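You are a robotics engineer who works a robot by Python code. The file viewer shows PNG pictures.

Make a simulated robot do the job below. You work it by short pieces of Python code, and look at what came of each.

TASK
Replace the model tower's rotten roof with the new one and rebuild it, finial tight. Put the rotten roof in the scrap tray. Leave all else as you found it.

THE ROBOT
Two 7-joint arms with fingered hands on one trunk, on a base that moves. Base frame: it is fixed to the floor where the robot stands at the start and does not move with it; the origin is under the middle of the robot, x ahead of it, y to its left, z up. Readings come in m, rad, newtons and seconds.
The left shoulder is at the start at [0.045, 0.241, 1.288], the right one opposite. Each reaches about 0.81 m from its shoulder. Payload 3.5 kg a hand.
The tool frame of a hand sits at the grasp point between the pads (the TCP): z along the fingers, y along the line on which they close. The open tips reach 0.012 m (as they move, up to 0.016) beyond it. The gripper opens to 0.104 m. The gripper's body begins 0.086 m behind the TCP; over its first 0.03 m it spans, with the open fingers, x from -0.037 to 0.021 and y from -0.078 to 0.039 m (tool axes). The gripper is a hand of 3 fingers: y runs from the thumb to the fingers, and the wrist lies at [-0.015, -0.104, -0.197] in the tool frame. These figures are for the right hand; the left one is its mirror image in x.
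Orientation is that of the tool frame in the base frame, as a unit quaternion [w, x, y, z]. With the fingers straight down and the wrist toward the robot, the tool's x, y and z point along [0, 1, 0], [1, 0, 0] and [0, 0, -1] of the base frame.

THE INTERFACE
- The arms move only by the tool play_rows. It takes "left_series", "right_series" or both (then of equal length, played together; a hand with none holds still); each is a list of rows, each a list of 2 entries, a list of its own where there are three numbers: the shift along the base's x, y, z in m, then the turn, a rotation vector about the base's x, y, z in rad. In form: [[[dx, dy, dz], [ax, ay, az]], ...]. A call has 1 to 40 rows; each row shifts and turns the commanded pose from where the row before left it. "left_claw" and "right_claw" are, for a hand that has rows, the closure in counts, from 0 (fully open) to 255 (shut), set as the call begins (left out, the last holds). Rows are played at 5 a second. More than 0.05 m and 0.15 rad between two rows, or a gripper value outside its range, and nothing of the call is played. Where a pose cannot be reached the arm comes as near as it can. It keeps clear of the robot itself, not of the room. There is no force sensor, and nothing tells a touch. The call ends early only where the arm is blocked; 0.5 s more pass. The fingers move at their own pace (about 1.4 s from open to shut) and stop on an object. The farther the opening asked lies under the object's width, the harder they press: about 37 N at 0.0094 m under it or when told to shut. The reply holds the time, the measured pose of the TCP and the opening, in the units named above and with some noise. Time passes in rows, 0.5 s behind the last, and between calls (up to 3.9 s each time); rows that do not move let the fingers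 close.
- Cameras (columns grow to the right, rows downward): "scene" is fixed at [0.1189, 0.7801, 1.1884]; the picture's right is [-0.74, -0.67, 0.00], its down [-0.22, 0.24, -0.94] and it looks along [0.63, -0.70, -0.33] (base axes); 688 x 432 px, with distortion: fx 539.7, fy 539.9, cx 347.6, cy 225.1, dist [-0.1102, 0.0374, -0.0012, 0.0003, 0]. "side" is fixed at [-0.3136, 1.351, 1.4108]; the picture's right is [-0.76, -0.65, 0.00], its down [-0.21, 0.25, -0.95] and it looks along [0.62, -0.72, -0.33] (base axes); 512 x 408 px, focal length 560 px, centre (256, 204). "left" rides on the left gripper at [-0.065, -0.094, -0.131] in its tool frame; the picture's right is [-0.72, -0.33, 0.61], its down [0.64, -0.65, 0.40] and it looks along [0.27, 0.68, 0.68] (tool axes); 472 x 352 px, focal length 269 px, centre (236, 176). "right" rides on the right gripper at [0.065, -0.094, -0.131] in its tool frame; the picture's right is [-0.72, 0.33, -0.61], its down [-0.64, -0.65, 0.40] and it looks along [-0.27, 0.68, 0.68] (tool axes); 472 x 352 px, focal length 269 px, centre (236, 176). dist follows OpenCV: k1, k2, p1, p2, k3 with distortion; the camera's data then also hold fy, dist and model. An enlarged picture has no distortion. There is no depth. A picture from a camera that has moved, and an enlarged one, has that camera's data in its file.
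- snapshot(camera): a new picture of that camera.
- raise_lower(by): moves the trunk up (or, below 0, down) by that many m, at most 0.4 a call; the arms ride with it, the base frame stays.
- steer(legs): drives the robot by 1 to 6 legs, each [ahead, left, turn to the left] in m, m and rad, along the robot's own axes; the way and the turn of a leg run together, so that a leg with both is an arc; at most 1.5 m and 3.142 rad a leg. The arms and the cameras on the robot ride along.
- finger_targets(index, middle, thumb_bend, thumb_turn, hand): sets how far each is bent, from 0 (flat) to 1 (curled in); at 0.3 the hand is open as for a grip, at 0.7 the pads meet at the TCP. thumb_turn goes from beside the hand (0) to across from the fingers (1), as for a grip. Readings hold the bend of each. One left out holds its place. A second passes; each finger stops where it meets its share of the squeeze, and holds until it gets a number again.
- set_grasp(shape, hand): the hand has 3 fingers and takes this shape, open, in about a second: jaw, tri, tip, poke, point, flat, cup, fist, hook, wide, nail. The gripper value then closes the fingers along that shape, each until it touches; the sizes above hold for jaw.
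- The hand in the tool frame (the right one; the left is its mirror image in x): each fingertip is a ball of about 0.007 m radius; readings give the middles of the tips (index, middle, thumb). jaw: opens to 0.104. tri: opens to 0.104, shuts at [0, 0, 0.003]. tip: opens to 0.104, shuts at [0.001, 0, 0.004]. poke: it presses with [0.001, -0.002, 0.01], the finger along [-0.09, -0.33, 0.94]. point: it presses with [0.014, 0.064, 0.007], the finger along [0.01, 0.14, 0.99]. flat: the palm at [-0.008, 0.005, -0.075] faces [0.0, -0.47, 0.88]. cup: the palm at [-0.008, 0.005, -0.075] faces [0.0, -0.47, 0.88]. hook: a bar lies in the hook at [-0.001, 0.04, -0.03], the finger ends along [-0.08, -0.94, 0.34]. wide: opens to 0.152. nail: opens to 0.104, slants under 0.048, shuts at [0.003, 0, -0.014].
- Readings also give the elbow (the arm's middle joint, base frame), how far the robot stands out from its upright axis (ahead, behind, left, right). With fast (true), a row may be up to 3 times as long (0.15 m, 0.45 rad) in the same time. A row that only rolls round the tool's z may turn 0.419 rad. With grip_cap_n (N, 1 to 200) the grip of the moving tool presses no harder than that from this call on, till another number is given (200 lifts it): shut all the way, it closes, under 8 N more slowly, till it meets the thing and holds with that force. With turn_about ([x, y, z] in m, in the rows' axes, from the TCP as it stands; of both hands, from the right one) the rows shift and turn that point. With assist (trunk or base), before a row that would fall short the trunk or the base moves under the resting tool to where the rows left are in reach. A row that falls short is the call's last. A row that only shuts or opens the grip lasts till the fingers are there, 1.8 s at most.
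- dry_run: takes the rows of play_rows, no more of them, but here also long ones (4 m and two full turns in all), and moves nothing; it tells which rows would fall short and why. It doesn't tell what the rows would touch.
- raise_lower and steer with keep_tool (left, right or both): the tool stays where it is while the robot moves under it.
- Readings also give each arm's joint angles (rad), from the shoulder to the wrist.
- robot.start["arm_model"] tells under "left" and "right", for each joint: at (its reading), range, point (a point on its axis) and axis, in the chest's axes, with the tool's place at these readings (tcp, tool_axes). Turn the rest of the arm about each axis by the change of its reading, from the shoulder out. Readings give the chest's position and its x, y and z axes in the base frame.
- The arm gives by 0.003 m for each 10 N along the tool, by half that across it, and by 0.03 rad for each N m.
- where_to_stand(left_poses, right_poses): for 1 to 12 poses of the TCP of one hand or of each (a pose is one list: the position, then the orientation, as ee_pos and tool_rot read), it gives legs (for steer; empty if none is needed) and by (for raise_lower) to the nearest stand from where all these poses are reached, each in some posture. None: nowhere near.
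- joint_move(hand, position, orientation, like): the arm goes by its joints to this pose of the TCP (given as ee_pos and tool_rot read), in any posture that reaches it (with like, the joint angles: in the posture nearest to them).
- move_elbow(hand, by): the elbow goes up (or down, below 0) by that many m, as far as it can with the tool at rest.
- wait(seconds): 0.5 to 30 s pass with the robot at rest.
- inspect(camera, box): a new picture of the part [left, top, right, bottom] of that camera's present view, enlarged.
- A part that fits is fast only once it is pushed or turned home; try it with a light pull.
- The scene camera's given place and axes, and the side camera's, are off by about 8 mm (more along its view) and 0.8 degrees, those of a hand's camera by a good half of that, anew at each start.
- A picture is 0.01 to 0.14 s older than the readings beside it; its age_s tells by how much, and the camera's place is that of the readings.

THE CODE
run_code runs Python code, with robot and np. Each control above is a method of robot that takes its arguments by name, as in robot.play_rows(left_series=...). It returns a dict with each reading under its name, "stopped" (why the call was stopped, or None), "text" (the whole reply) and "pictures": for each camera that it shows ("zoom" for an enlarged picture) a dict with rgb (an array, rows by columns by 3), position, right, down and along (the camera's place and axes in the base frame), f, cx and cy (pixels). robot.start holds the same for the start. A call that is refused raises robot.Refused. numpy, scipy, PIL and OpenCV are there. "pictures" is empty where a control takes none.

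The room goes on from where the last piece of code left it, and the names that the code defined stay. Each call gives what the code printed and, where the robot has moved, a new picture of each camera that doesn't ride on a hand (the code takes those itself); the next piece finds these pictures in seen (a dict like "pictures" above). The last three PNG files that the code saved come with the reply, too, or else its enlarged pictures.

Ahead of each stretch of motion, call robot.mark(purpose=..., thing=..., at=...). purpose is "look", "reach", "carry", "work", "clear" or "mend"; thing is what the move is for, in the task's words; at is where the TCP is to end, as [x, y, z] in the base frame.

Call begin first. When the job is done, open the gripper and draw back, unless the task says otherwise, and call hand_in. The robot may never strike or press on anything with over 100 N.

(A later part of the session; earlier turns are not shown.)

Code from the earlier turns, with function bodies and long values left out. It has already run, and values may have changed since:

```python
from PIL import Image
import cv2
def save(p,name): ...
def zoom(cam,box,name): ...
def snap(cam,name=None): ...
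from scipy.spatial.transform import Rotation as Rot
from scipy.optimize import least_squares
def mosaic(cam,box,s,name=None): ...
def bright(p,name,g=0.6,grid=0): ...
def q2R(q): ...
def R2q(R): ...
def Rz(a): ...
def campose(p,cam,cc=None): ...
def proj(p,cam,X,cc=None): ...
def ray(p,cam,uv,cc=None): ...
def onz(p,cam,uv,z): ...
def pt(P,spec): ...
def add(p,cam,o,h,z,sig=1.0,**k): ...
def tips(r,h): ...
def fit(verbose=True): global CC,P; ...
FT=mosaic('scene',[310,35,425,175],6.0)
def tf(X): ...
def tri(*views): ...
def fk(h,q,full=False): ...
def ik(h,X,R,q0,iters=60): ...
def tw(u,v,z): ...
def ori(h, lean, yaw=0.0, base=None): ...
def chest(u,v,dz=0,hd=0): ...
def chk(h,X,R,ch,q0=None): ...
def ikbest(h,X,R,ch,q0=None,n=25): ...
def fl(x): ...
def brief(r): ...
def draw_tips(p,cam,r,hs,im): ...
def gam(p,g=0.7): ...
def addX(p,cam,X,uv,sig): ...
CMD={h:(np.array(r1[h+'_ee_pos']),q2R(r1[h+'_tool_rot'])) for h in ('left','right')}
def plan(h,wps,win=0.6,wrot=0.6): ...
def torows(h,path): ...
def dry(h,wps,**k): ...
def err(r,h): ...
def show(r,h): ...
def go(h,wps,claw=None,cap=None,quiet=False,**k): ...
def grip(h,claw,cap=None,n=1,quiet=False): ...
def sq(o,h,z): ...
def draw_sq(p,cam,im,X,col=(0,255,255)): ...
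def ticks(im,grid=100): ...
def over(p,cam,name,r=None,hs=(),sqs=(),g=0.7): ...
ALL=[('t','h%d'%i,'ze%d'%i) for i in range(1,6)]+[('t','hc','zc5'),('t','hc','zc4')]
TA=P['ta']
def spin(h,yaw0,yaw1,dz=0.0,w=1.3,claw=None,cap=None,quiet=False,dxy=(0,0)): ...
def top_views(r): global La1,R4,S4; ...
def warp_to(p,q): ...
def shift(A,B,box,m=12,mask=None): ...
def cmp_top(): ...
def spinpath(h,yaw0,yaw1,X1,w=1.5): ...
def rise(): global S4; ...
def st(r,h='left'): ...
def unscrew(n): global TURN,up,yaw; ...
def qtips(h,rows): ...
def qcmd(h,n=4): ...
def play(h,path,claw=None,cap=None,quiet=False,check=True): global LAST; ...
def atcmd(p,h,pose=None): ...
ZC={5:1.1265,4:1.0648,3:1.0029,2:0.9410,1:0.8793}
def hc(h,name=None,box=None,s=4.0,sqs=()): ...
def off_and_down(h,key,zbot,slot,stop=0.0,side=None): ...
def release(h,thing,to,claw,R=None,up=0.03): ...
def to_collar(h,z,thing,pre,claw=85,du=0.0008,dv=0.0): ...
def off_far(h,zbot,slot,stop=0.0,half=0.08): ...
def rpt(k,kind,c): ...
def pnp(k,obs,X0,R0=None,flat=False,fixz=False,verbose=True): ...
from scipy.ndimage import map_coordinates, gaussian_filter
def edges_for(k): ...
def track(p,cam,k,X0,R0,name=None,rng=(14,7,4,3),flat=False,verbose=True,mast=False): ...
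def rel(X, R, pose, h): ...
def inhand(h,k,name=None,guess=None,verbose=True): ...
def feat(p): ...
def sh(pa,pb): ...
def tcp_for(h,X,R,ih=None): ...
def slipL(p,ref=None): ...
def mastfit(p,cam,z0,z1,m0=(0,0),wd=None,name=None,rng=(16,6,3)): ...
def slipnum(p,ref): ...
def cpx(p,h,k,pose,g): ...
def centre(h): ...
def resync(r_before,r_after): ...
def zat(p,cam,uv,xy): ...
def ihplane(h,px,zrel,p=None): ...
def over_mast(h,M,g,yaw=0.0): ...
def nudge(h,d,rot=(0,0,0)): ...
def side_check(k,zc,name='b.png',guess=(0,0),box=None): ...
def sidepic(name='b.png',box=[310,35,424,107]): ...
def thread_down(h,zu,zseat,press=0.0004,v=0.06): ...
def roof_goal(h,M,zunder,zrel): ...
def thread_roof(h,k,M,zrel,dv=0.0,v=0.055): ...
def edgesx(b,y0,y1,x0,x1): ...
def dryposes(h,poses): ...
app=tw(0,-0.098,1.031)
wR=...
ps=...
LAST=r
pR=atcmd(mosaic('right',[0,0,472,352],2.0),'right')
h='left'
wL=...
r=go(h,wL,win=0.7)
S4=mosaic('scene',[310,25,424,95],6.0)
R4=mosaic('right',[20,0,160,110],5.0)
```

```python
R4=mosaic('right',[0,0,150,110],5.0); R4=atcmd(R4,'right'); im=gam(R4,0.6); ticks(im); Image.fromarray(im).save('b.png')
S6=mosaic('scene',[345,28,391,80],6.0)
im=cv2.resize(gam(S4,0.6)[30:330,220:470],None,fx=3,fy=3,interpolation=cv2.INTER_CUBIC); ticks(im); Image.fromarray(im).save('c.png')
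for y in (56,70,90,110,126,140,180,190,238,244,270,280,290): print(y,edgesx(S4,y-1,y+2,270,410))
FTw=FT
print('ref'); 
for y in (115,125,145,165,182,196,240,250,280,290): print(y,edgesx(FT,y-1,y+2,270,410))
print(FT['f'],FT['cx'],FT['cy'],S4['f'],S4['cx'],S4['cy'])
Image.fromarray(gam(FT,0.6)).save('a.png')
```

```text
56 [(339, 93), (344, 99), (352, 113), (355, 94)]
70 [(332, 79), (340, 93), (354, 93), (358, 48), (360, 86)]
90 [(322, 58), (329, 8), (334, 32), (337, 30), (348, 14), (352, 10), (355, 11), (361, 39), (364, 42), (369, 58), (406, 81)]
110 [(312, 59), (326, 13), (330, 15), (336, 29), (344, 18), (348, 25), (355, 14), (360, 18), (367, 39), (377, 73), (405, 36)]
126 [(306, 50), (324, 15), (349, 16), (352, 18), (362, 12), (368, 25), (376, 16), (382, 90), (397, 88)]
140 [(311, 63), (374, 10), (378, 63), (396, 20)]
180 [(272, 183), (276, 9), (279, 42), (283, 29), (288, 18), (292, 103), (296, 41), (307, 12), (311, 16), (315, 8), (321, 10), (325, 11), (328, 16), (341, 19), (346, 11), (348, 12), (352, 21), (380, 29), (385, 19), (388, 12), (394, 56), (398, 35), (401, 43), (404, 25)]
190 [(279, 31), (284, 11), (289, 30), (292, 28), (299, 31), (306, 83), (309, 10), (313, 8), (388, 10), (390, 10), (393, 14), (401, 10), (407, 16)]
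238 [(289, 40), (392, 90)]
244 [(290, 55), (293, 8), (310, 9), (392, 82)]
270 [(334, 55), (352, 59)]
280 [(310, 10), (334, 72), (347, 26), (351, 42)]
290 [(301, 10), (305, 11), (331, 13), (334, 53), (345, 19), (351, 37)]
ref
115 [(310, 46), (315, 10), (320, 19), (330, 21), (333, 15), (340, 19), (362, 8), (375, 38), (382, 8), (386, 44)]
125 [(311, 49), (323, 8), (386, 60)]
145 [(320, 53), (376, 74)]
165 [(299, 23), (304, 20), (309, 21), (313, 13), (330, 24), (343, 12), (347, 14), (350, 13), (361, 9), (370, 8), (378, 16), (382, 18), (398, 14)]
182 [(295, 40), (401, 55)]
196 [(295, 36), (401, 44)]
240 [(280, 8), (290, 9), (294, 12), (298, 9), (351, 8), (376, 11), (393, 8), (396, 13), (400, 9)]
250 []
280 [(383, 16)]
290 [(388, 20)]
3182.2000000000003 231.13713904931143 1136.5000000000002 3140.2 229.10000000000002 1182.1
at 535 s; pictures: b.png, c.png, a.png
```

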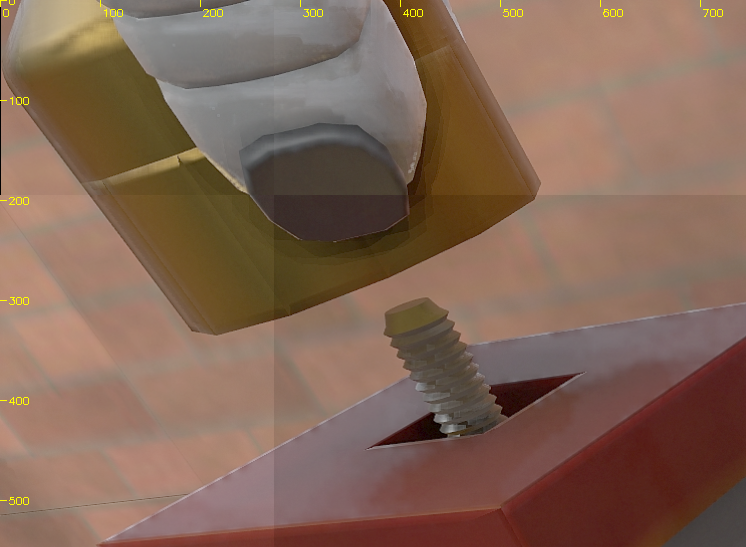

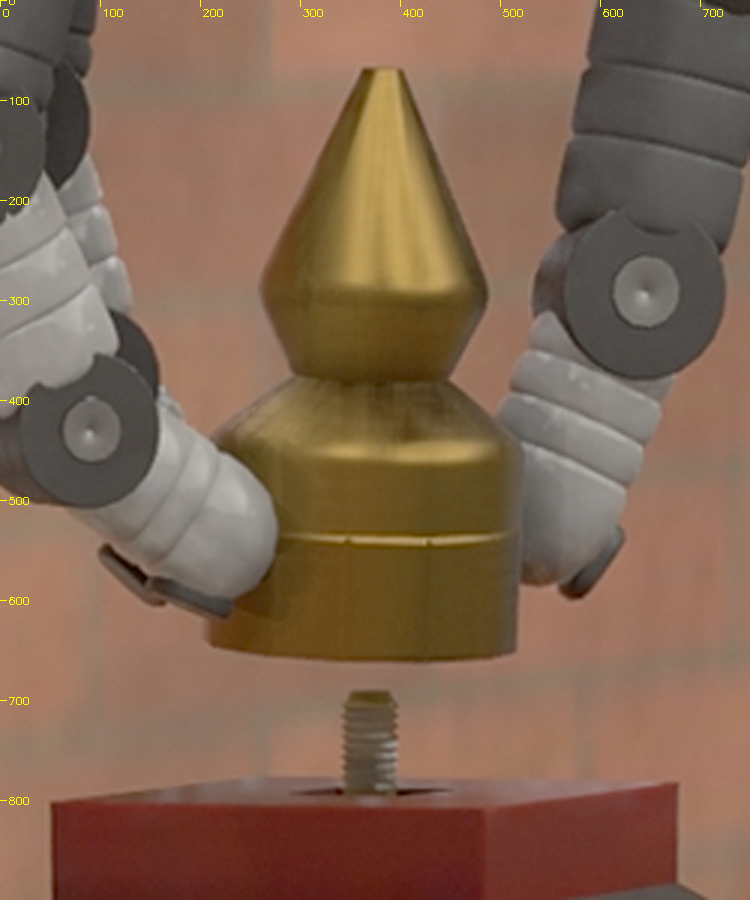

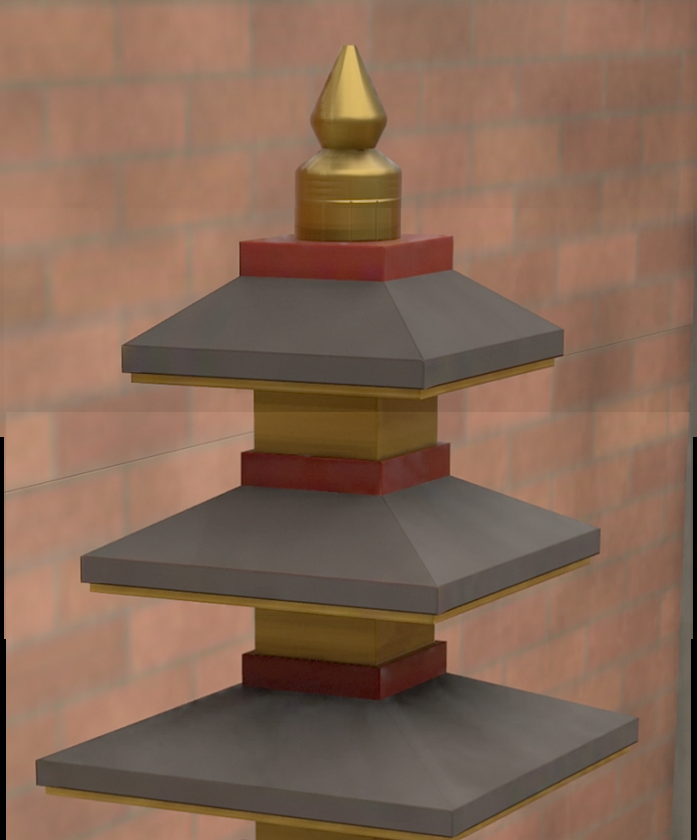

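```python
def ray(p,cam,px):
    t,Rc=campose(p,cam)[:2]; X=onz(p,cam,px,t[2]-0.05) 
    d=X-t; return t,d/np.linalg.norm(d)
def ray2(p,cam,px):
    t,Rc=campose(p,cam)[:2]
    d=Rc@np.array([(px[0]-p['cx'])/p['f'],(px[1]-p['cy'])/p['f'],1.]); return t,d/np.linalg.norm(d)
t,d=ray2(R4,'right',(411,305)); print(tf(t), proj(R4,'right',[t+0.1*d]), proj(R4,'right',[tw(0,0,1.137),tw(0,0,1.1263)]))
t,d=ray2(S4,'scene',(343,261)); print(proj(S4,'scene',[t+1.0*d]), proj(S4,'scene',[tw(0,0,1.137),tw(0,0,1.1263),tw(0,0,1.197)]))
```

```text
[-0.09525887 -0.10838942  1.15828062] [[411. 305.]] [[448.13306412 316.16742256]
 [511.36272656 430.32244985]]
[[343. 261.]] [[344.02041755 260.51296877]
 [343.84206126 297.0546962 ]
 [345.04614098  50.36222419]]
at 535 s; pictures: none, as the robot has not moved
```

```python
ST=tw(0,0,1.137)
def anchored(p,cam,pxs):
    # camera shift (across its view) that puts the stud top on its pixel
    t,d=ray2(p,cam,pxs); w=ST-t; return w-(w@d)*d
def line_dist(t,d,A,ax):
    n=np.cross(d,ax); n/=np.linalg.norm(n); return (t-A)@n
def fit_fin(sc_pts,Rp,left_pts,right_pts,stud_r=(411,305),stud_s=(343,261),zb=1.141):
    oR=anchored(Rp,'right',stud_r); oS=anchored(S4,'scene',stud_s)
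    def res(x):
        A=tw(x[0],x[1],zb); ax=Rz(TA)@np.array([x[2],x[3],1.]); ax/=np.linalg.norm(ax); out=[]
        for px in sc_pts:
            t,d=ray2(S4,'scene',px); out.append(line_dist(t+oS,d,A,ax))
        for pts,s in ((left_pts,1),(right_pts,-1)):
            for px in pts:
                t,d=ray2(Rp,'right',px); out.append(abs(line_dist(t+oR,d,A,ax))-x[4])
        return np.array(out)*1000
    s=least_squares(res,[0,0,0,0,0.0155],x_scale=[1e-3,1e-3,1e-2,1e-2,1e-3]); return s.x,s.fun,oR
def sil(p,p0,p1,n=8,w=8):
    im=gaussian_filter(p['rgb'].astype(float),(1,1,0)); p0=np.array(p0,float);p1=np.array(p1,float); d=(p1-p0)/np.linalg.norm(p1-p0); nn=np.array([-d[1],d[0]]); out=[]
    s=np.arange(-w,w+.01,0.5)
    for f in np.linspace(0.08,0.92,n):
        c=p0+f*(p1-p0); pr=np.array([map_coordinates(im[:,:,ch],[c[1]+s*nn[1],c[0]+s*nn[0]],order=1) for ch in range(3)])
        g=np.linalg.norm(pr[:,2:]-pr[:,:-2],axis=0); out.append(c+s[1:-1][g.argmax()]*nn)
    return np.array(out)
Lp=sil(R4,(8,82),(192,328)); Rp_=sil(R4,(462,40),(540,182))
x,f,oR=fit_fin([(347,56),(346,70),(345.5,90),(344.5,110),(344.3,126),(344.5,140),(340.6,238),(340.9,244)],R4,Lp,Rp_)
print('bottom offset mm',np.round(x[:2]*1000,2),'tilt deg (top toward u,v)',np.round(np.degrees(x[2:4]),2),'r',x[4]); print(f.round(2), oR@Rz(TA))
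# stud direction in the right picture as a check
t,d=ray2(R4,'right',(478,425)); print(line_dist(t+oR,d,ST,np.array([0,0,1.]))*1000)
print('bottom z', [tf(S4['position'])[2]], np.round(1.137+(261-247.5)*0.000293,4))
```

```text
bottom offset mm [0.18 1.31] tilt deg (top toward u,v) [-2.79  1.91] r 0.01572707779869162
[ 0.1  -0.06 -0.02 -0.13 -0.04  0.16 -0.08  0.07 -0.01 -0.01  0.    0.01
  0.02 -0.01 -0.    0.01  0.01 -0.03 -0.02  0.03 -0.01 -0.    0.01  0.01] [ 0.00160944 -0.00168289 -0.00176903]
-0.09010107241394791
bottom z [np.float64(1.1884000000000001)] 1.141
at 535 s; pictures: none, as the robot has not moved
```

```python
h='left'; Xc,Rc=CMD[h]
ax=Rz(TA)@np.array([np.radians(-2.6),np.radians(1.6),1.]); ax/=np.linalg.norm(ax)
Rcorr=Rot.from_rotvec(np.cross(ax,[0,0,1.])).as_matrix()
dT=np.array([0.0022,0.0001,0.0167])
Bc=tf(Xc+Rc@dT); print('bottom, commanded terms',Bc)
ZOFF=Bc[2]-1.141
Buv=Bc[:2]-np.array([0.18,1.31])/1000
R45=Rcorr@Rc
def finpose(yaw,zb,uv=None):
    uv=Buv if uv is None else uv
    R=Rz(np.radians(yaw-45))@R45; return tw(uv[0],uv[1],zb+ZOFF)-R@dT,R
a=finpose(45,1.140); bq=finpose(45,1.1335)
print(tf(a[0]),tf(bq[0]))
r=go(h,[(a[0],a[1],0.01,0.1),(bq[0],None,0.012)],win=0.3)
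def finview():
    global R4,S4
    R4=atcmd(mosaic('right',[0,0,150,110],5.0),'right'); im=gam(R4,0.6); ticks(im); Image.fromarray(im).save('b.png')
    rr=rise(); im=cv2.resize(gam(S4,0.6)[50:350,220:470],None,fx=3,fy=3,interpolation=cv2.INTER_CUBIC); ticks(im); Image.fromarray(im).save('c.png'); print('rise',rr)
finview()
for y in (82,96,116,136,152,262,268): print(y,edgesx(S4,y-1,y+2,270,410))
```

```text
bottom, commanded terms [0.00151508 0.00162635 1.1419    ]
[ 0.00357384 -0.0017739   1.15746378] [ 0.00357384 -0.0017739   1.15096378]
t 536.2 left stopped None uvz [ 0.0022 -0.0033  1.1501] err mm [-1.4 -1.5 -0.9] mrad [ 1. -4.  4.] w 0.0237 
   tips [[-0.0064, 0.0172, 0.0041], [0.0107, 0.0187, 0.0041], [-0.0013, -0.0197, 0.0039]] 
   tips uvz [[0.0187, 0.0046, 1.1455], [0.0076, 0.0177, 1.1464], [-0.0109, -0.018, 1.1463]] 
   q [2.227, -0.305, -1.721, 1.129, 1.639, -1.906, 2.066] elbow [-0.15  0.2   1.34]
rise (np.float64(6.9285), array([  3.  , -23.25,   0.9 ]))
82 [(341, 44), (346, 48), (353, 61), (355, 31)]
96 [(335, 55), (342, 87), (347, 9), (349, 13), (352, 24), (355, 95), (358, 37), (361, 76)]
116 [(326, 79), (336, 34), (339, 37), (345, 8), (348, 14), (351, 13), (356, 13), (358, 27), (362, 43), (365, 49), (369, 71)]
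136 [(317, 55), (327, 24), (338, 31), (347, 24), (350, 15), (354, 16), (356, 11), (362, 18), (368, 42), (372, 42), (378, 78)]
152 [(310, 50), (321, 20), (323, 12), (327, 28), (338, 22), (344, 9), (347, 18), (353, 23), (359, 16), (362, 8), (366, 21), (373, 37), (379, 27), (384, 96), (400, 91)]
262 [(274, 28), (280, 56), (285, 28), (288, 21), (301, 14), (320, 9), (397, 72)]
268 [(292, 38), (294, 35), (396, 76)]
at 536 s; pictures: scene, side, b.png, c.png
```

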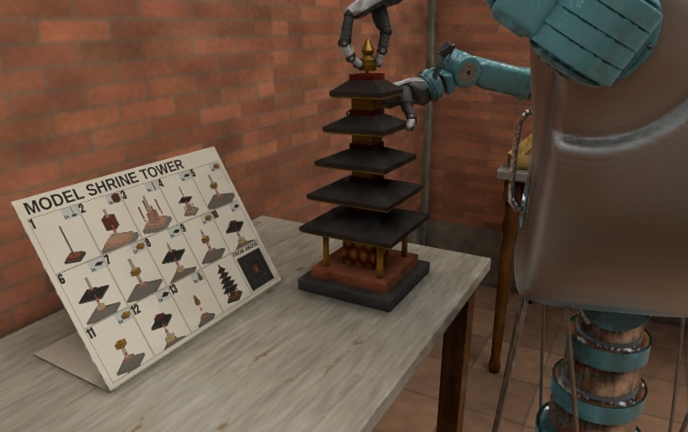

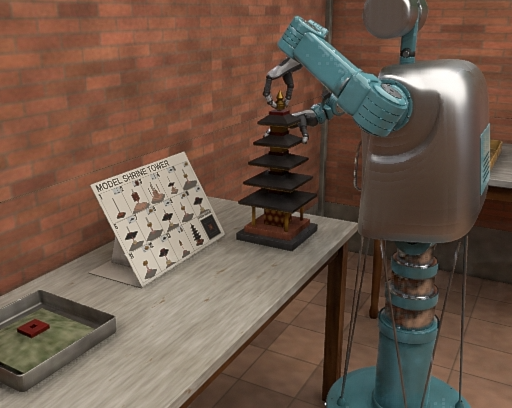

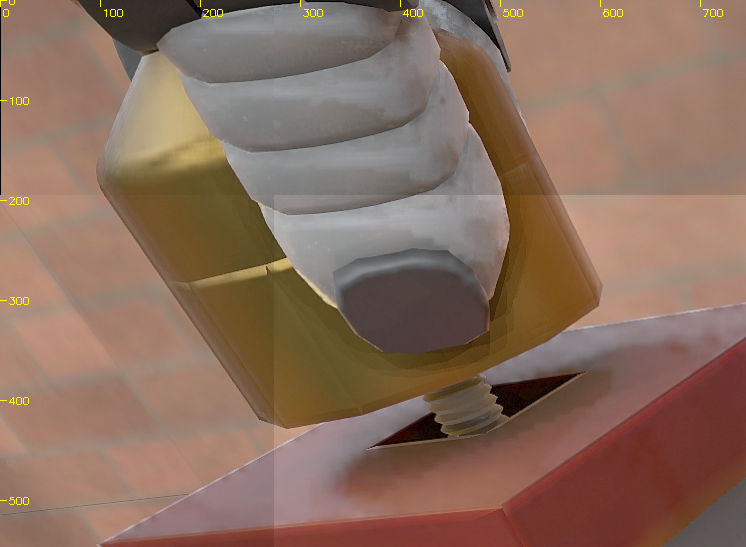

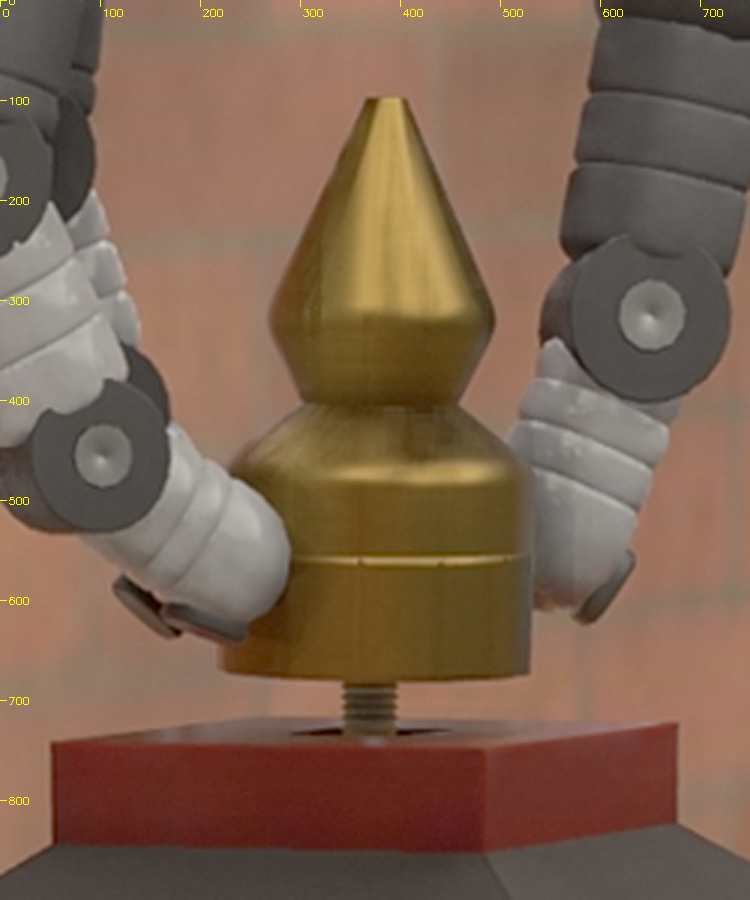

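```python
Lp=sil(R4,(102,190),(260,418)); Rp_=sil(R4,(520,120),(601,288))
x,f,oR=fit_fin([(348,82),(348,96),(347.5,116),(347.5,136),(347,152),(345,262),(344.6,268)],R4,Lp,Rp_,zb=1.1332)
print('bottom offset mm',np.round(x[:2]*1000,2),'tilt deg (top toward u,v)',np.round(np.degrees(x[2:4]),2),'r',x[4]); print(f.round(2))
```

```text
bottom offset mm [-0.36 -0.46] tilt deg (top toward u,v) [-0.97  0.15] r 0.01574203605806978
[-0.06  0.01 -0.03  0.08  0.02  0.03 -0.06 -0.   -0.   -0.   -0.   -0.01
 -0.01 -0.01  0.03 -0.04 -0.01  0.02  0.    0.03  0.02 -0.   -0.02]
at 536 s; pictures: none, as the robot has not moved
```

```python
Buv=Buv+np.array([0.3,0.4])/1000
R45=Rot.from_rotvec(Rz(TA)@np.radians([0.1,0.6,0])).as_matrix()@R45
robot.mark(purpose='work',thing='finial',at=fl(finpose(45,1.1298)[0]))
a=finpose(45,1.1298)
r=go(h,[(a[0],a[1],0.008,0.1)],win=0.2)
finview()
```

```text
t 537.3 left stopped None uvz [ 0.0043 -0.0023  1.1467] err mm [ 0.3 -0.9 -0.5] mrad [ 3. -1.  6.] w 0.0237 
   tips [[-0.0064, 0.0172, 0.0041], [0.0107, 0.0187, 0.0041], [-0.0013, -0.0197, 0.0039]] 
   tips uvz [[0.0207, 0.0056, 1.1419], [0.0096, 0.0186, 1.143], [-0.0088, -0.0171, 1.143]] 
   q [2.218, -0.309, -1.724, 1.114, 1.641, -1.908, 2.054] elbow [-0.15  0.19  1.34]
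rise (np.float64(4.3657), array([ -0.38, -14.65,   0.9 ]))
at 537 s; pictures: scene, side, b.png, c.png
```

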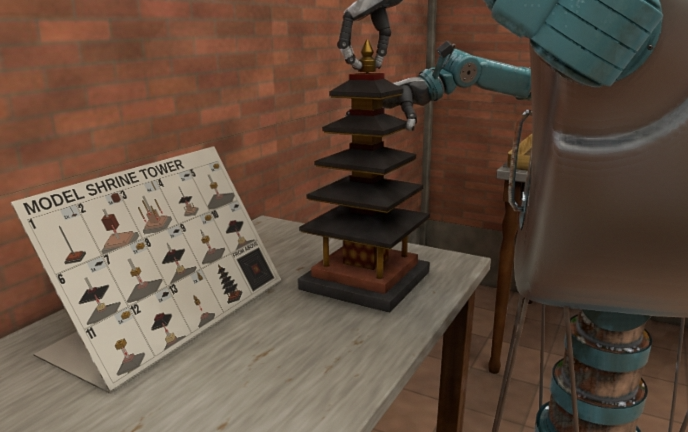

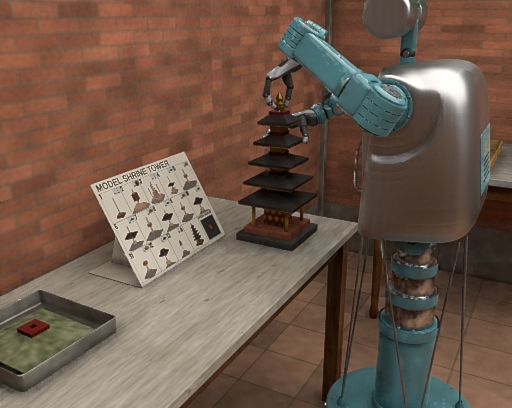

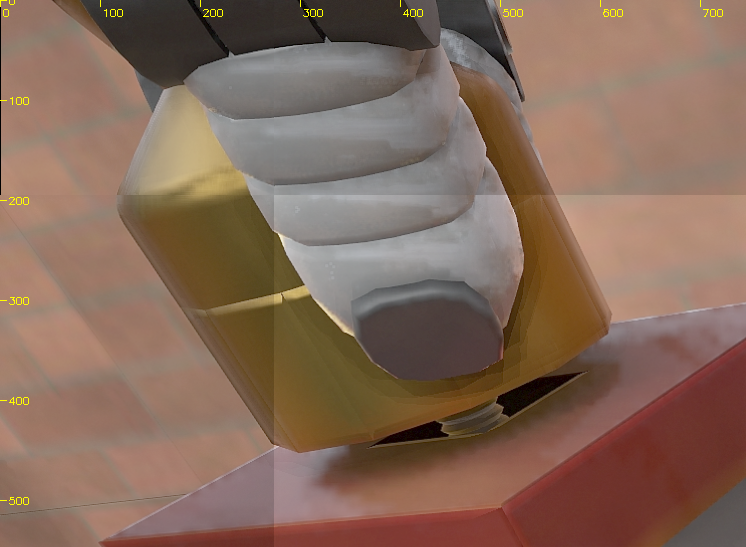

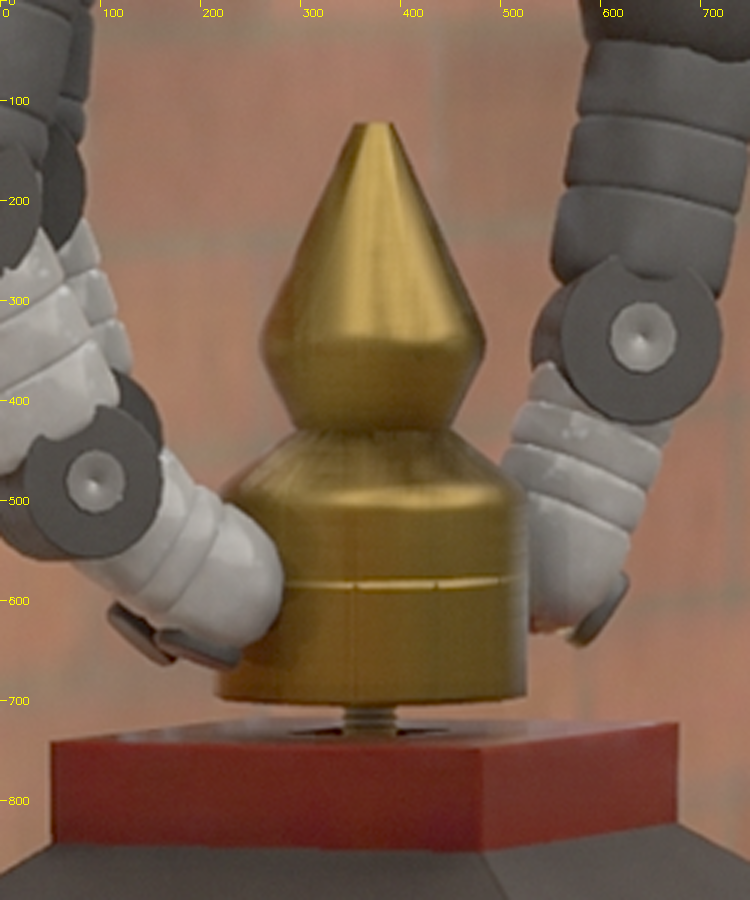

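```python
h='left'
n=24; s=np.linspace(0,1,n+1)[1:]
# gentle start and stop, under 0.15 rad a row
v=np.ones(n); v[0]=v[-1]=0.35; v[1]=v[-2]=0.8; s=np.cumsum(v)/v.sum()
path=[finpose(45-180*f,1.1298-0.0006*f) for f in s]
print(np.linalg.norm(np.array(torows(h,path))[:,1],axis=1).max())
robot.mark(purpose='work',thing='finial',at=fl(path[-1][0]))
r=play(h,path)
finview(); La1=hc(h,'a.png'); print('right err',np.round(err(r,'right')[0]*1000,1))
```

```text
0.14087859433138128
t 542.6 left stopped None uvz [-0.0031  0.0028  1.146 ] err mm [-2.3 -0.  -0.6] mrad [-6. -5.  1.] w 0.0239 
   tips [[-0.0058, 0.0182, 0.0036], [0.0119, 0.0185, 0.0038], [0.0002, -0.0199, 0.0028]] 
   tips uvz [[-0.0198, -0.0061, 1.1417], [-0.0075, -0.0188, 1.1427], [0.0113, 0.0167, 1.1436]] 
   q [1.817, -0.037, -1.237, 0.949, 2.084, -1.679, -1.253] elbow [-0.1   0.28  1.26]
rise (np.float64(3.5164), array([ -1.21, -11.8 ,   0.85]))
right err [ 0.4 -0.3 -0.4]
at 543 s; pictures: scene, side, b.png, c.png, a.png
```

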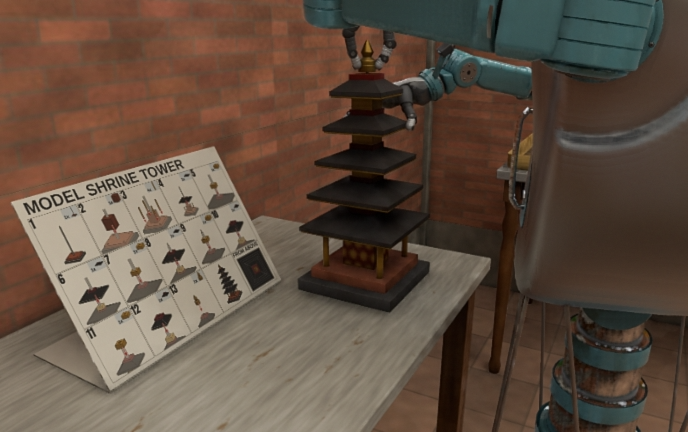

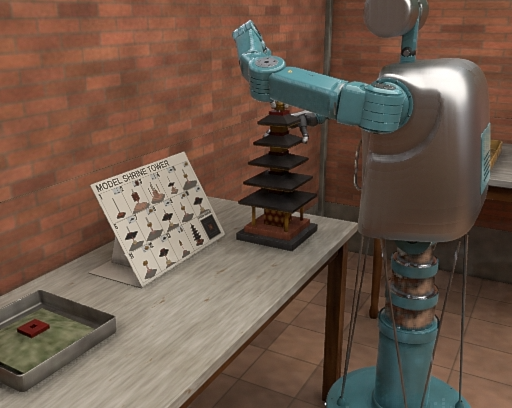

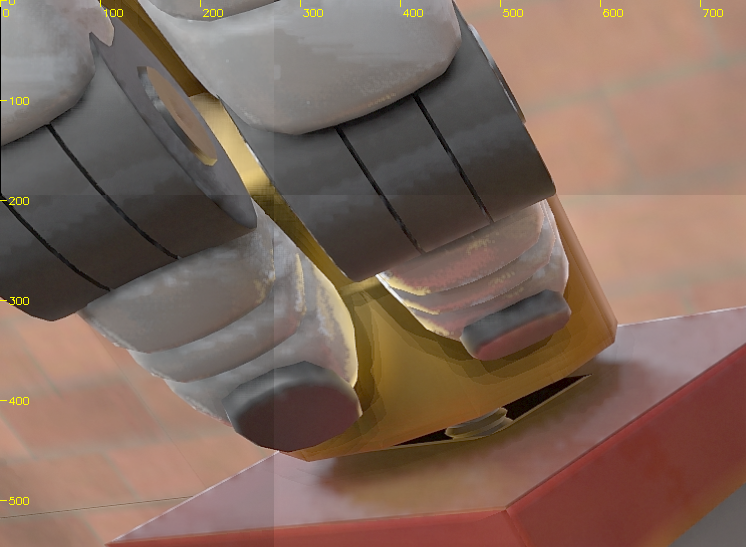

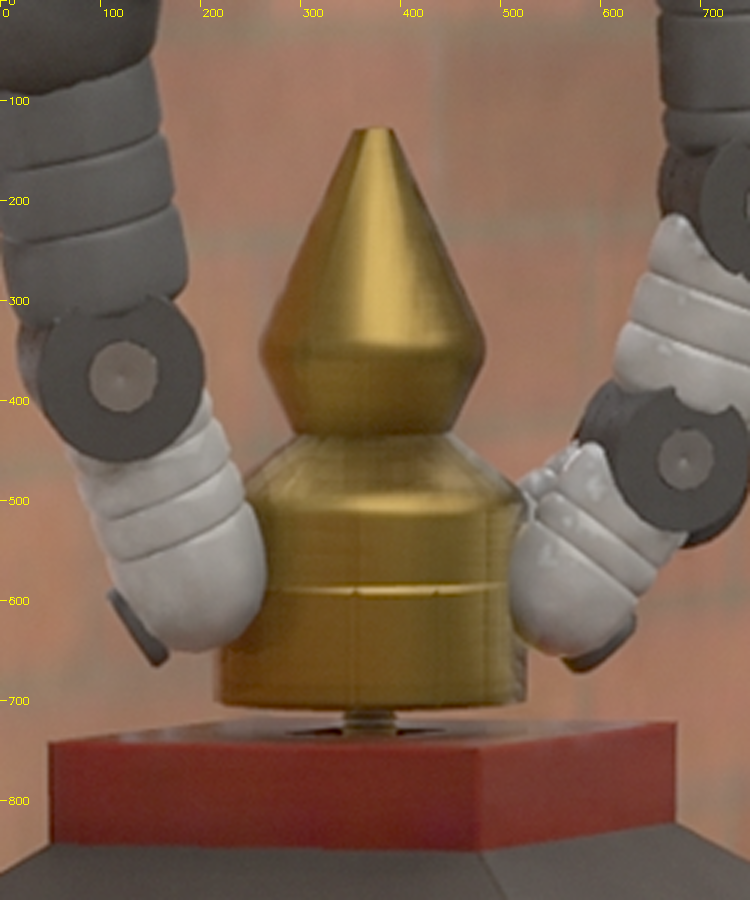

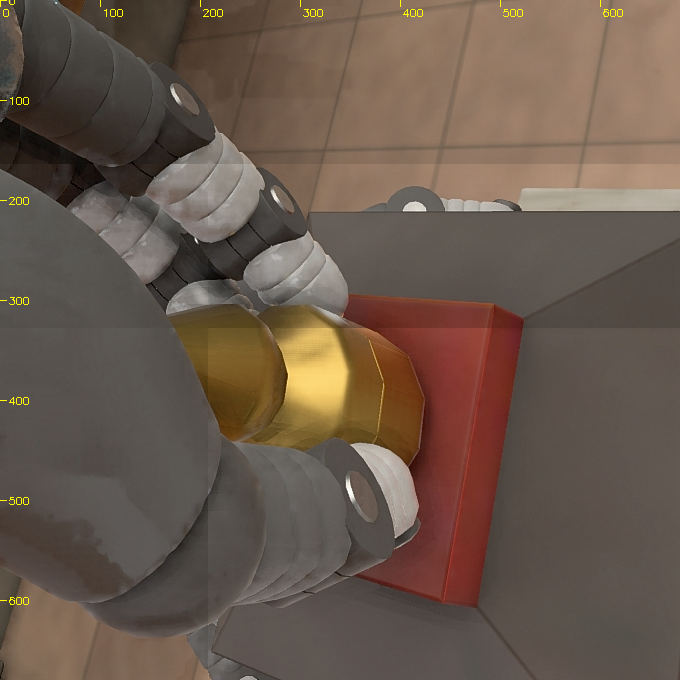

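```python
dT2=np.array([0.002,0.0,0.0165])
def fp(yaw,ris,uv=None):
    uv=Buv if uv is None else uv
    R=ori('left',0,yaw); return tw(uv[0],uv[1],1.1263+ris/1000)-R@dT2,R
ps=[fp(y,3.7) for y in (-135,-90,-45,0,45,0,-45,-90,-135,-150,-165,-180,-195,-210,-225)]
print(dryposes('left',ps))
print([ (j['range']) for j in (robot.start['arm_model']['left']['joints'] if 'joints' in robot.start['arm_model']['left'] else [])] or robot.start['arm_model']['left'])
print([l for l in LAST['text'].split('\n') if 'allow' in l])
```

```text
left hand would fall short: row 11, 12, 13, 14, 15 (row 11: joint 2, 6 at its end (1 is at the shoulder); short by 0.002 m and 0.192 rad; no clear posture reaches the last pose from here; it does with the base 0.071 m ahead and -0.071 to the left; it does with the tool turned by [-0.279, -0.436, 0.0] rad about the base axes; with assist the robot looks for a place from which the rows are in reach)
left fingertips at the last pose, as now bent (base frame): [[0.73, 0.027, 1.142], [0.72, 0.013, 1.142], [0.759, 0.002, 1.143]]
{'at': [0.02478, 0.27367, -0.24487, 2.49495, 0.04852, -1.76104, 0.37123], 'range': [[-1.15192, 2.96706], [-0.40143, 2.56563], [-2.56563, 2.56563], [0.03491, 2.51327], [-2.86234, 2.86234], [-2.00713, 2.00713], [-3.00197, 3.00197]], 'point': [[0.02, 0.1735, 0.0], [0.02, 0.2405, 0.0], [0.0222, 0.265, -0.0871], [0.0551, 0.3153, -0.2915], [0.1283, 0.2829, -0.2429], [0.2355, 0.2155, -0.1022], [0.2716, 0.2155, -0.1437]], 'axis': [[0.0, -1.0, 0.0], [0.9997, 0.0, 0.0248], [-0.0239, -0.2703, 0.9625], [-0.2358, -0.9341, -0.2681], [-0.5662, 0.3563, -0.7433], [-0.2738, -0.9319, -0.2381], [-0.6564, 0.0, 0.7544]], 'slides': [False, False, False, False, False, False, False], 'tcp': [0.3535, 0.2004, -0.2916], 'tool_axes': [[0.0001, 1.0, 0.0], [0.9975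, -0.0001, 0.0702], [0.0702, 0.0, -0.9975]]}
["left joints allow a turn about the tool's z of: [0.349, -3.665]"]
at 543 s; pictures: scene, side
```

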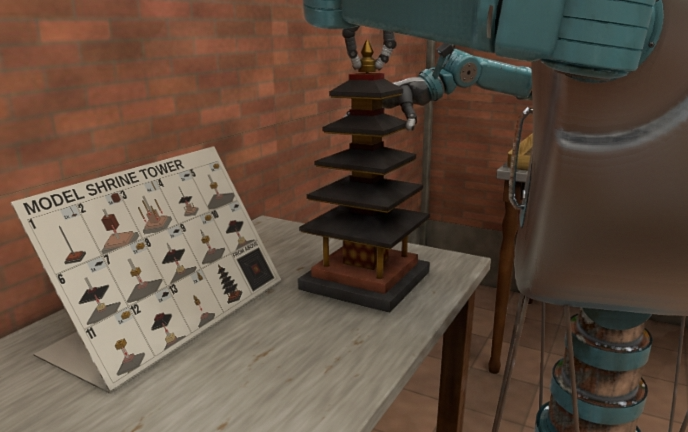

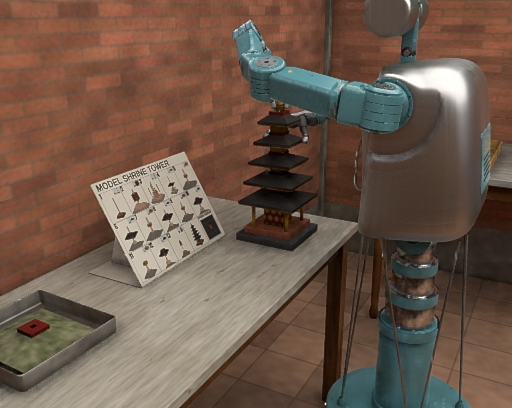

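```python
def prof(n):
    v=np.ones(n); v[0]=v[-1]=0.4; v[1]=v[-2]=0.9; return np.cumsum(v)/v.sum()
def back(ris,y0=-135,y1=45,first=False):
    pre=[CMD['left']]*2 if first else [CMD['left']]
    if first: pre=pre+[fp(y0+4,ris)]; y0=y0+4
    n=max(4,int(np.ceil(abs(y1-y0)/180*10)))
    path=pre+[fp(y0+(y1-y0)*f,ris) for f in prof(n)]
    return play('left',path,claw=145,quiet=True)
def turn(ris,y0=45,y1=-135,cap=18,n=12,hold=2):
    dz=abs(y1-y0)/360*1.05
    path=[CMD['left']]*hold+[fp(y0+(y1-y0)*f,ris-dz*f) for f in prof(n)]
    return play('left',path,claw=255,cap=cap,quiet=True)
def tipy():
    # sub-pixel height of the finial's tip in the scene camera, against the picture of the original tight finial
    B=warp_to(S4,FT); out=[]
    for im in (FT['rgb'],B):
        a=im[20:75,344:354].astype(float).mean(1); c=a[:,1]-a[:,2]; lo=c[:8].mean(); 
        k=np.argmax(c>lo+14); out.append(20+k-1+(lo+14-c[k-1])/(c[k]-c[k-1]))
    return round((out[0]-out[1])*0.2895,2)
print('before',tipy())
robot.mark(purpose='work',thing='finial',at=fl(fp(-135,3.2)[0]))
r=back(3.7,first=True); print(st(r)); print(rise(),tipy())
r=turn(3.7); print(st(r), r['time'])
finview(); print(tipy()); La1=hc(h,'a.png'); print('right err',np.round(err(r,'right')[0]*1000,1))
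```

```text
before 3.48
([-1.3, -0.6, 0.7], [2.0, -1.0, -0.0], 0.0443, [[-5.9, 30.4, 3.8], [10.6, 28.7, 4.3], [0.3, -31.0, 3.7]])
(np.float64(3.78758), array([ -0.55, -12.71,   0.9 ])) 3.53
([-1.8, -0.4, -1.0], [-3.0, -5.0, -0.0], 0.0237, [[-6.2, 19.2, 4.0], [11.2, 18.8, 3.4], [-1.0, -19.5, 3.1]]) 550.9
rise (np.float64(3.01874), array([ -1.1 , -10.13,   0.87]))
3.09
right err [-0.2 -0.5 -0.4]
at 551 s; pictures: scene, side, b.png, c.png, a.png
```

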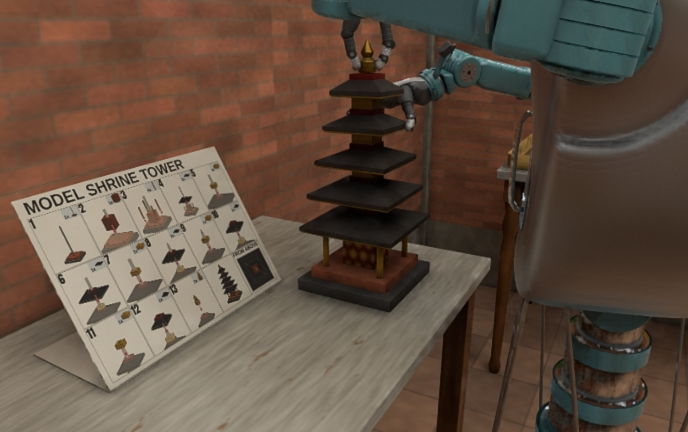

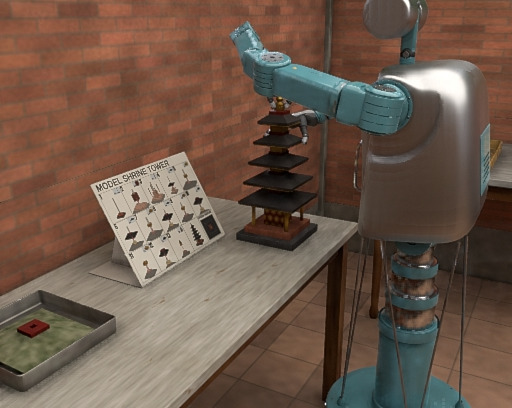

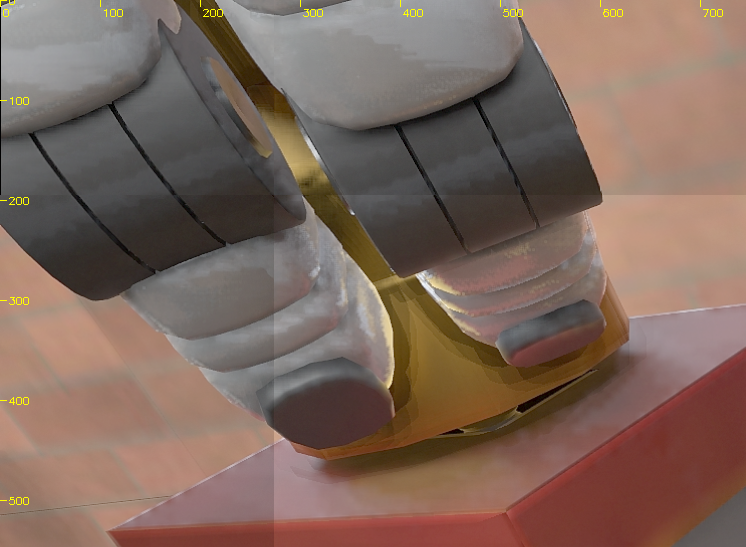

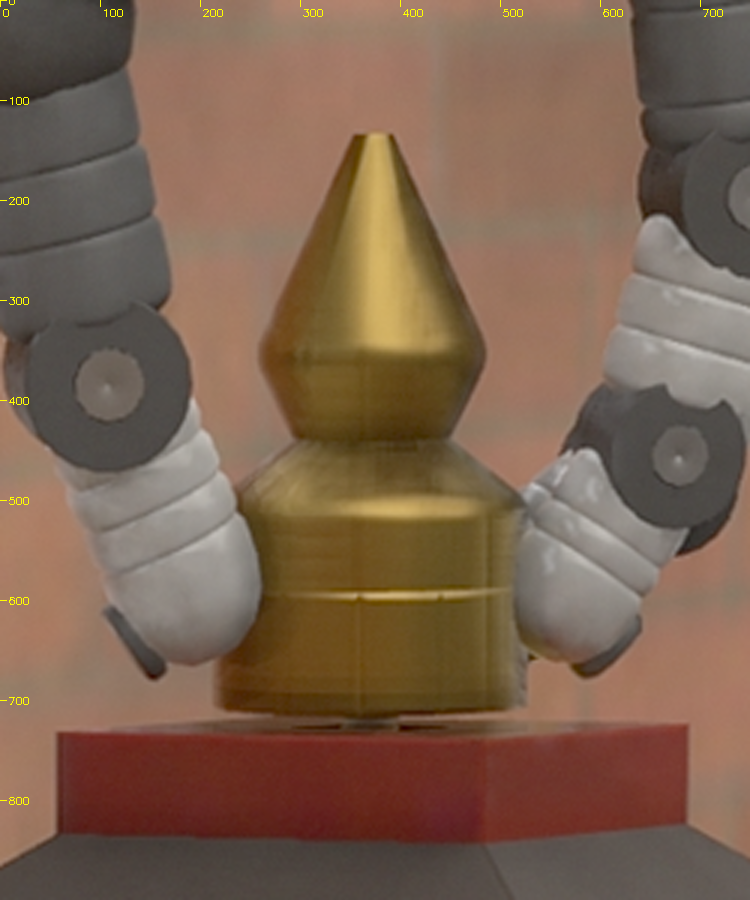

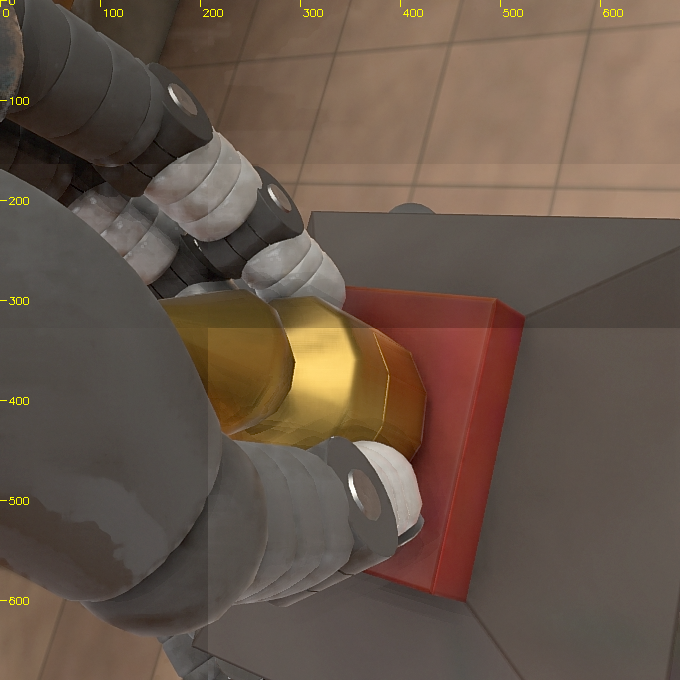

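```python
B=warp_to(mosaic('scene',[305,28,430,170],6.0),FT)
A=FT['rgb']
def g_(a): return (255*(a/255.)**0.6).astype(np.uint8)
ed=cv2.Canny(cv2.GaussianBlur(g_(A),(0,0),1.0),20,50)
o=g_(B).copy(); o[ed>0]=(0,255,0); Image.fromarray(cv2.resize(o,None,fx=1.3,fy=1.3)).save('a.png')
show(LAST,'right'); print(LAST['chest position'])
pR=atcmd(mosaic('right',[0,0,472,352],2.0),'right'); over(pR,'right','b.png',None,[],ALL)
```

```text
t 550.9 right stopped None uvz [ 1.0000e-04 -4.0500e-02  1.0286e+00] err mm [-0.2 -0.5 -0.4] mrad [ 3. -0.  2.] w 0.1138 
   tips [[0.0073, 0.0665, -0.0002], [-0.012, 0.0606, 0.0022], [-0.0001, -0.066, -0.003]] 
   tips uvz [[0.0665, -0.0364, 1.0347], [0.0607, -0.0454, 1.0175], [-0.0659, -0.0431, 1.0302]] 
   q [0.74, 1.073, -0.756, 2.253, 1.004, -0.682, 1.401] elbow [-0.28 -0.42  1.09]
[0.3201, -0.0078, 1.2088]
at 551 s; pictures: a.png, b.png
```

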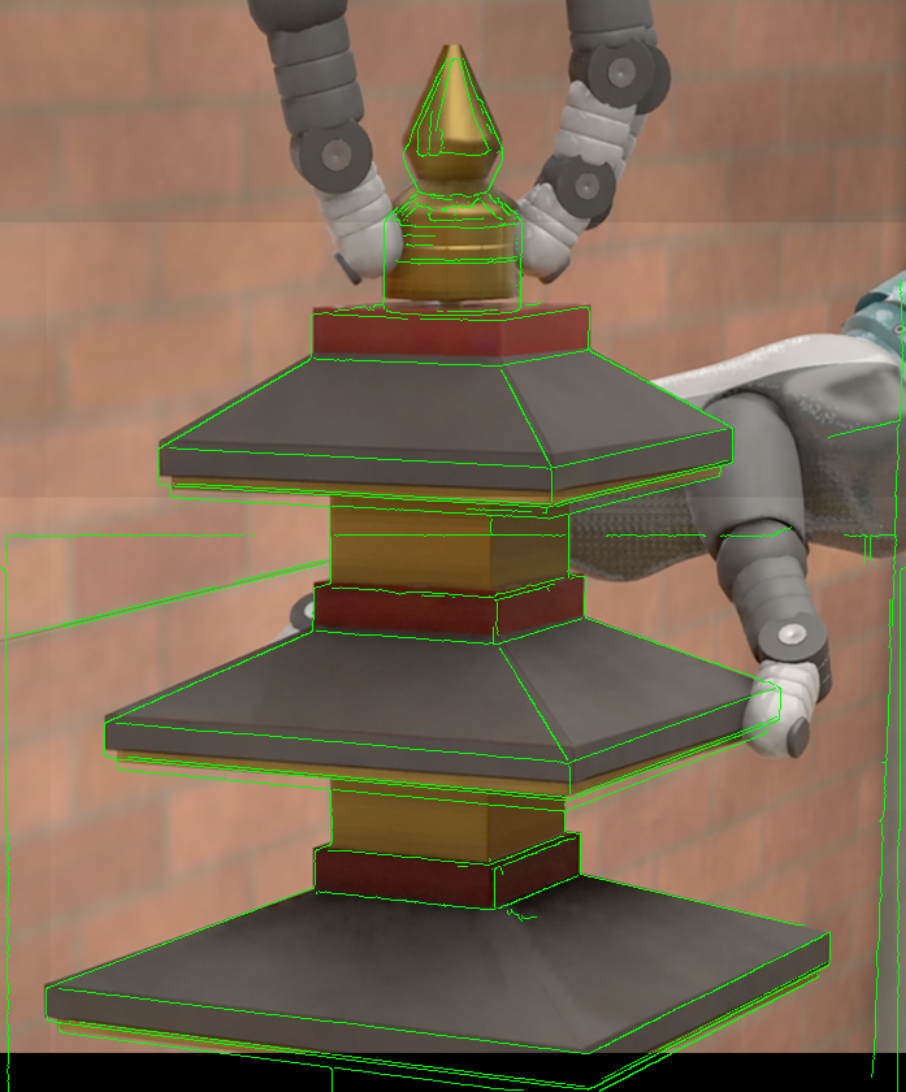

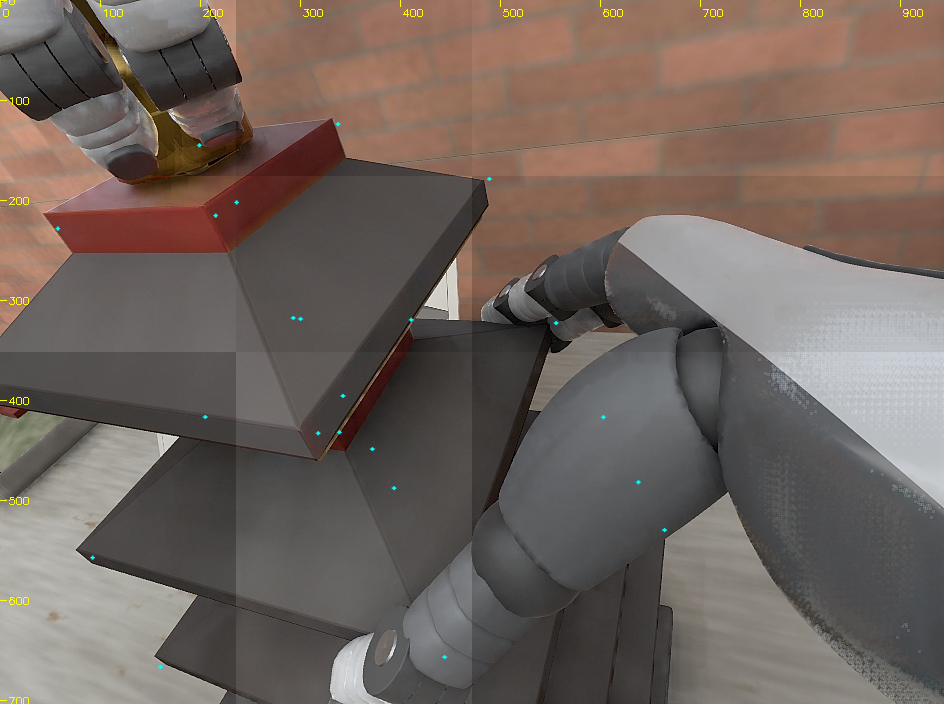

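```python
def stack(name='a.png'):
    B=warp_to(mosaic('scene',[305,28,430,170],6.0),FT)
    o=g_(B).copy(); o[ed>0]=(0,255,0); Image.fromarray(cv2.resize(o,None,fx=1.3,fy=1.3)).save(name)
    A=FT['rgb']
    print('  eave shifts px (x,y): r5 left',shift(A,B,(110,325,175,392),12)[:2],'r5 front',shift(A,B,(395,340,455,408),12)[:2],'r4 left',shift(A,B,(68,535,135,600),12)[:2],'r4 front',shift(A,B,(408,570,468,632),12)[:2],'r3 left',shift(A,B,(25,740,90,805),12)[:2])
stack()
Xr,Rr=CMD['right']
robot.mark(purpose='work',thing='tower',at=fl(Xr+[0,0,0.0009]))
r=play('right',[(Xr+[0,0,0.0009],Rr)],quiet=True); stack()
robot.mark(purpose='work',thing='finial',at=fl(fp(-135,2.0)[0]))
for ris in (3.05,2.55):
    r=back(ris); r=turn(ris); print(st(r), r['time']); print(rise(),tipy())
stack(); finview()
```

```text
eave shifts px (x,y): r5 left [ 1.15 -6.58] r5 front [  2.35 -10.36] r4 left [ 0.33 -6.04] r4 front [  1.09 -10.91] r3 left [-1.28 -2.82]
  eave shifts px (x,y): r5 left [-0.6  -4.08] r5 front [ -0.19 -10.03] r4 left [ 0.82 -3.52] r4 front [  1.57 -10.99] r3 left [-1.6  -3.04]
([-2.0, -1.6, 0.7], [-10.0, -1.0, -0.0], 0.0233, [[-6.1, 18.5, 3.9], [11.5, 17.9, 4.3], [-1.2, -20.4, 2.4]]) 559.5
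(np.float64(2.4882999999999997), array([-1.17, -8.35,  0.88])) 2.54
([-2.0, -1.1, 1.2], [-9.0, 0.0, 2.0], 0.0214, [[-6.0, 17.4, 3.5], [12.4, 18.9, 4.3], [-1.8, -20.1, 3.2]]) 567.6
(np.float64(2.02044), array([-1.14, -6.78,  0.88])) 1.99
  eave shifts px (x,y): r5 left [ 0.86 -8.99] r5 front [  1.85 -10.75] r4 left [ 0.21 -9.21] r4 front [  1.31 -12.  ] r3 left [-1.83 -3.45]
rise (np.float64(2.01746), array([-1.14, -6.77,  0.88]))
at 568 s; pictures: scene, side, a.png, b.png, c.png
```

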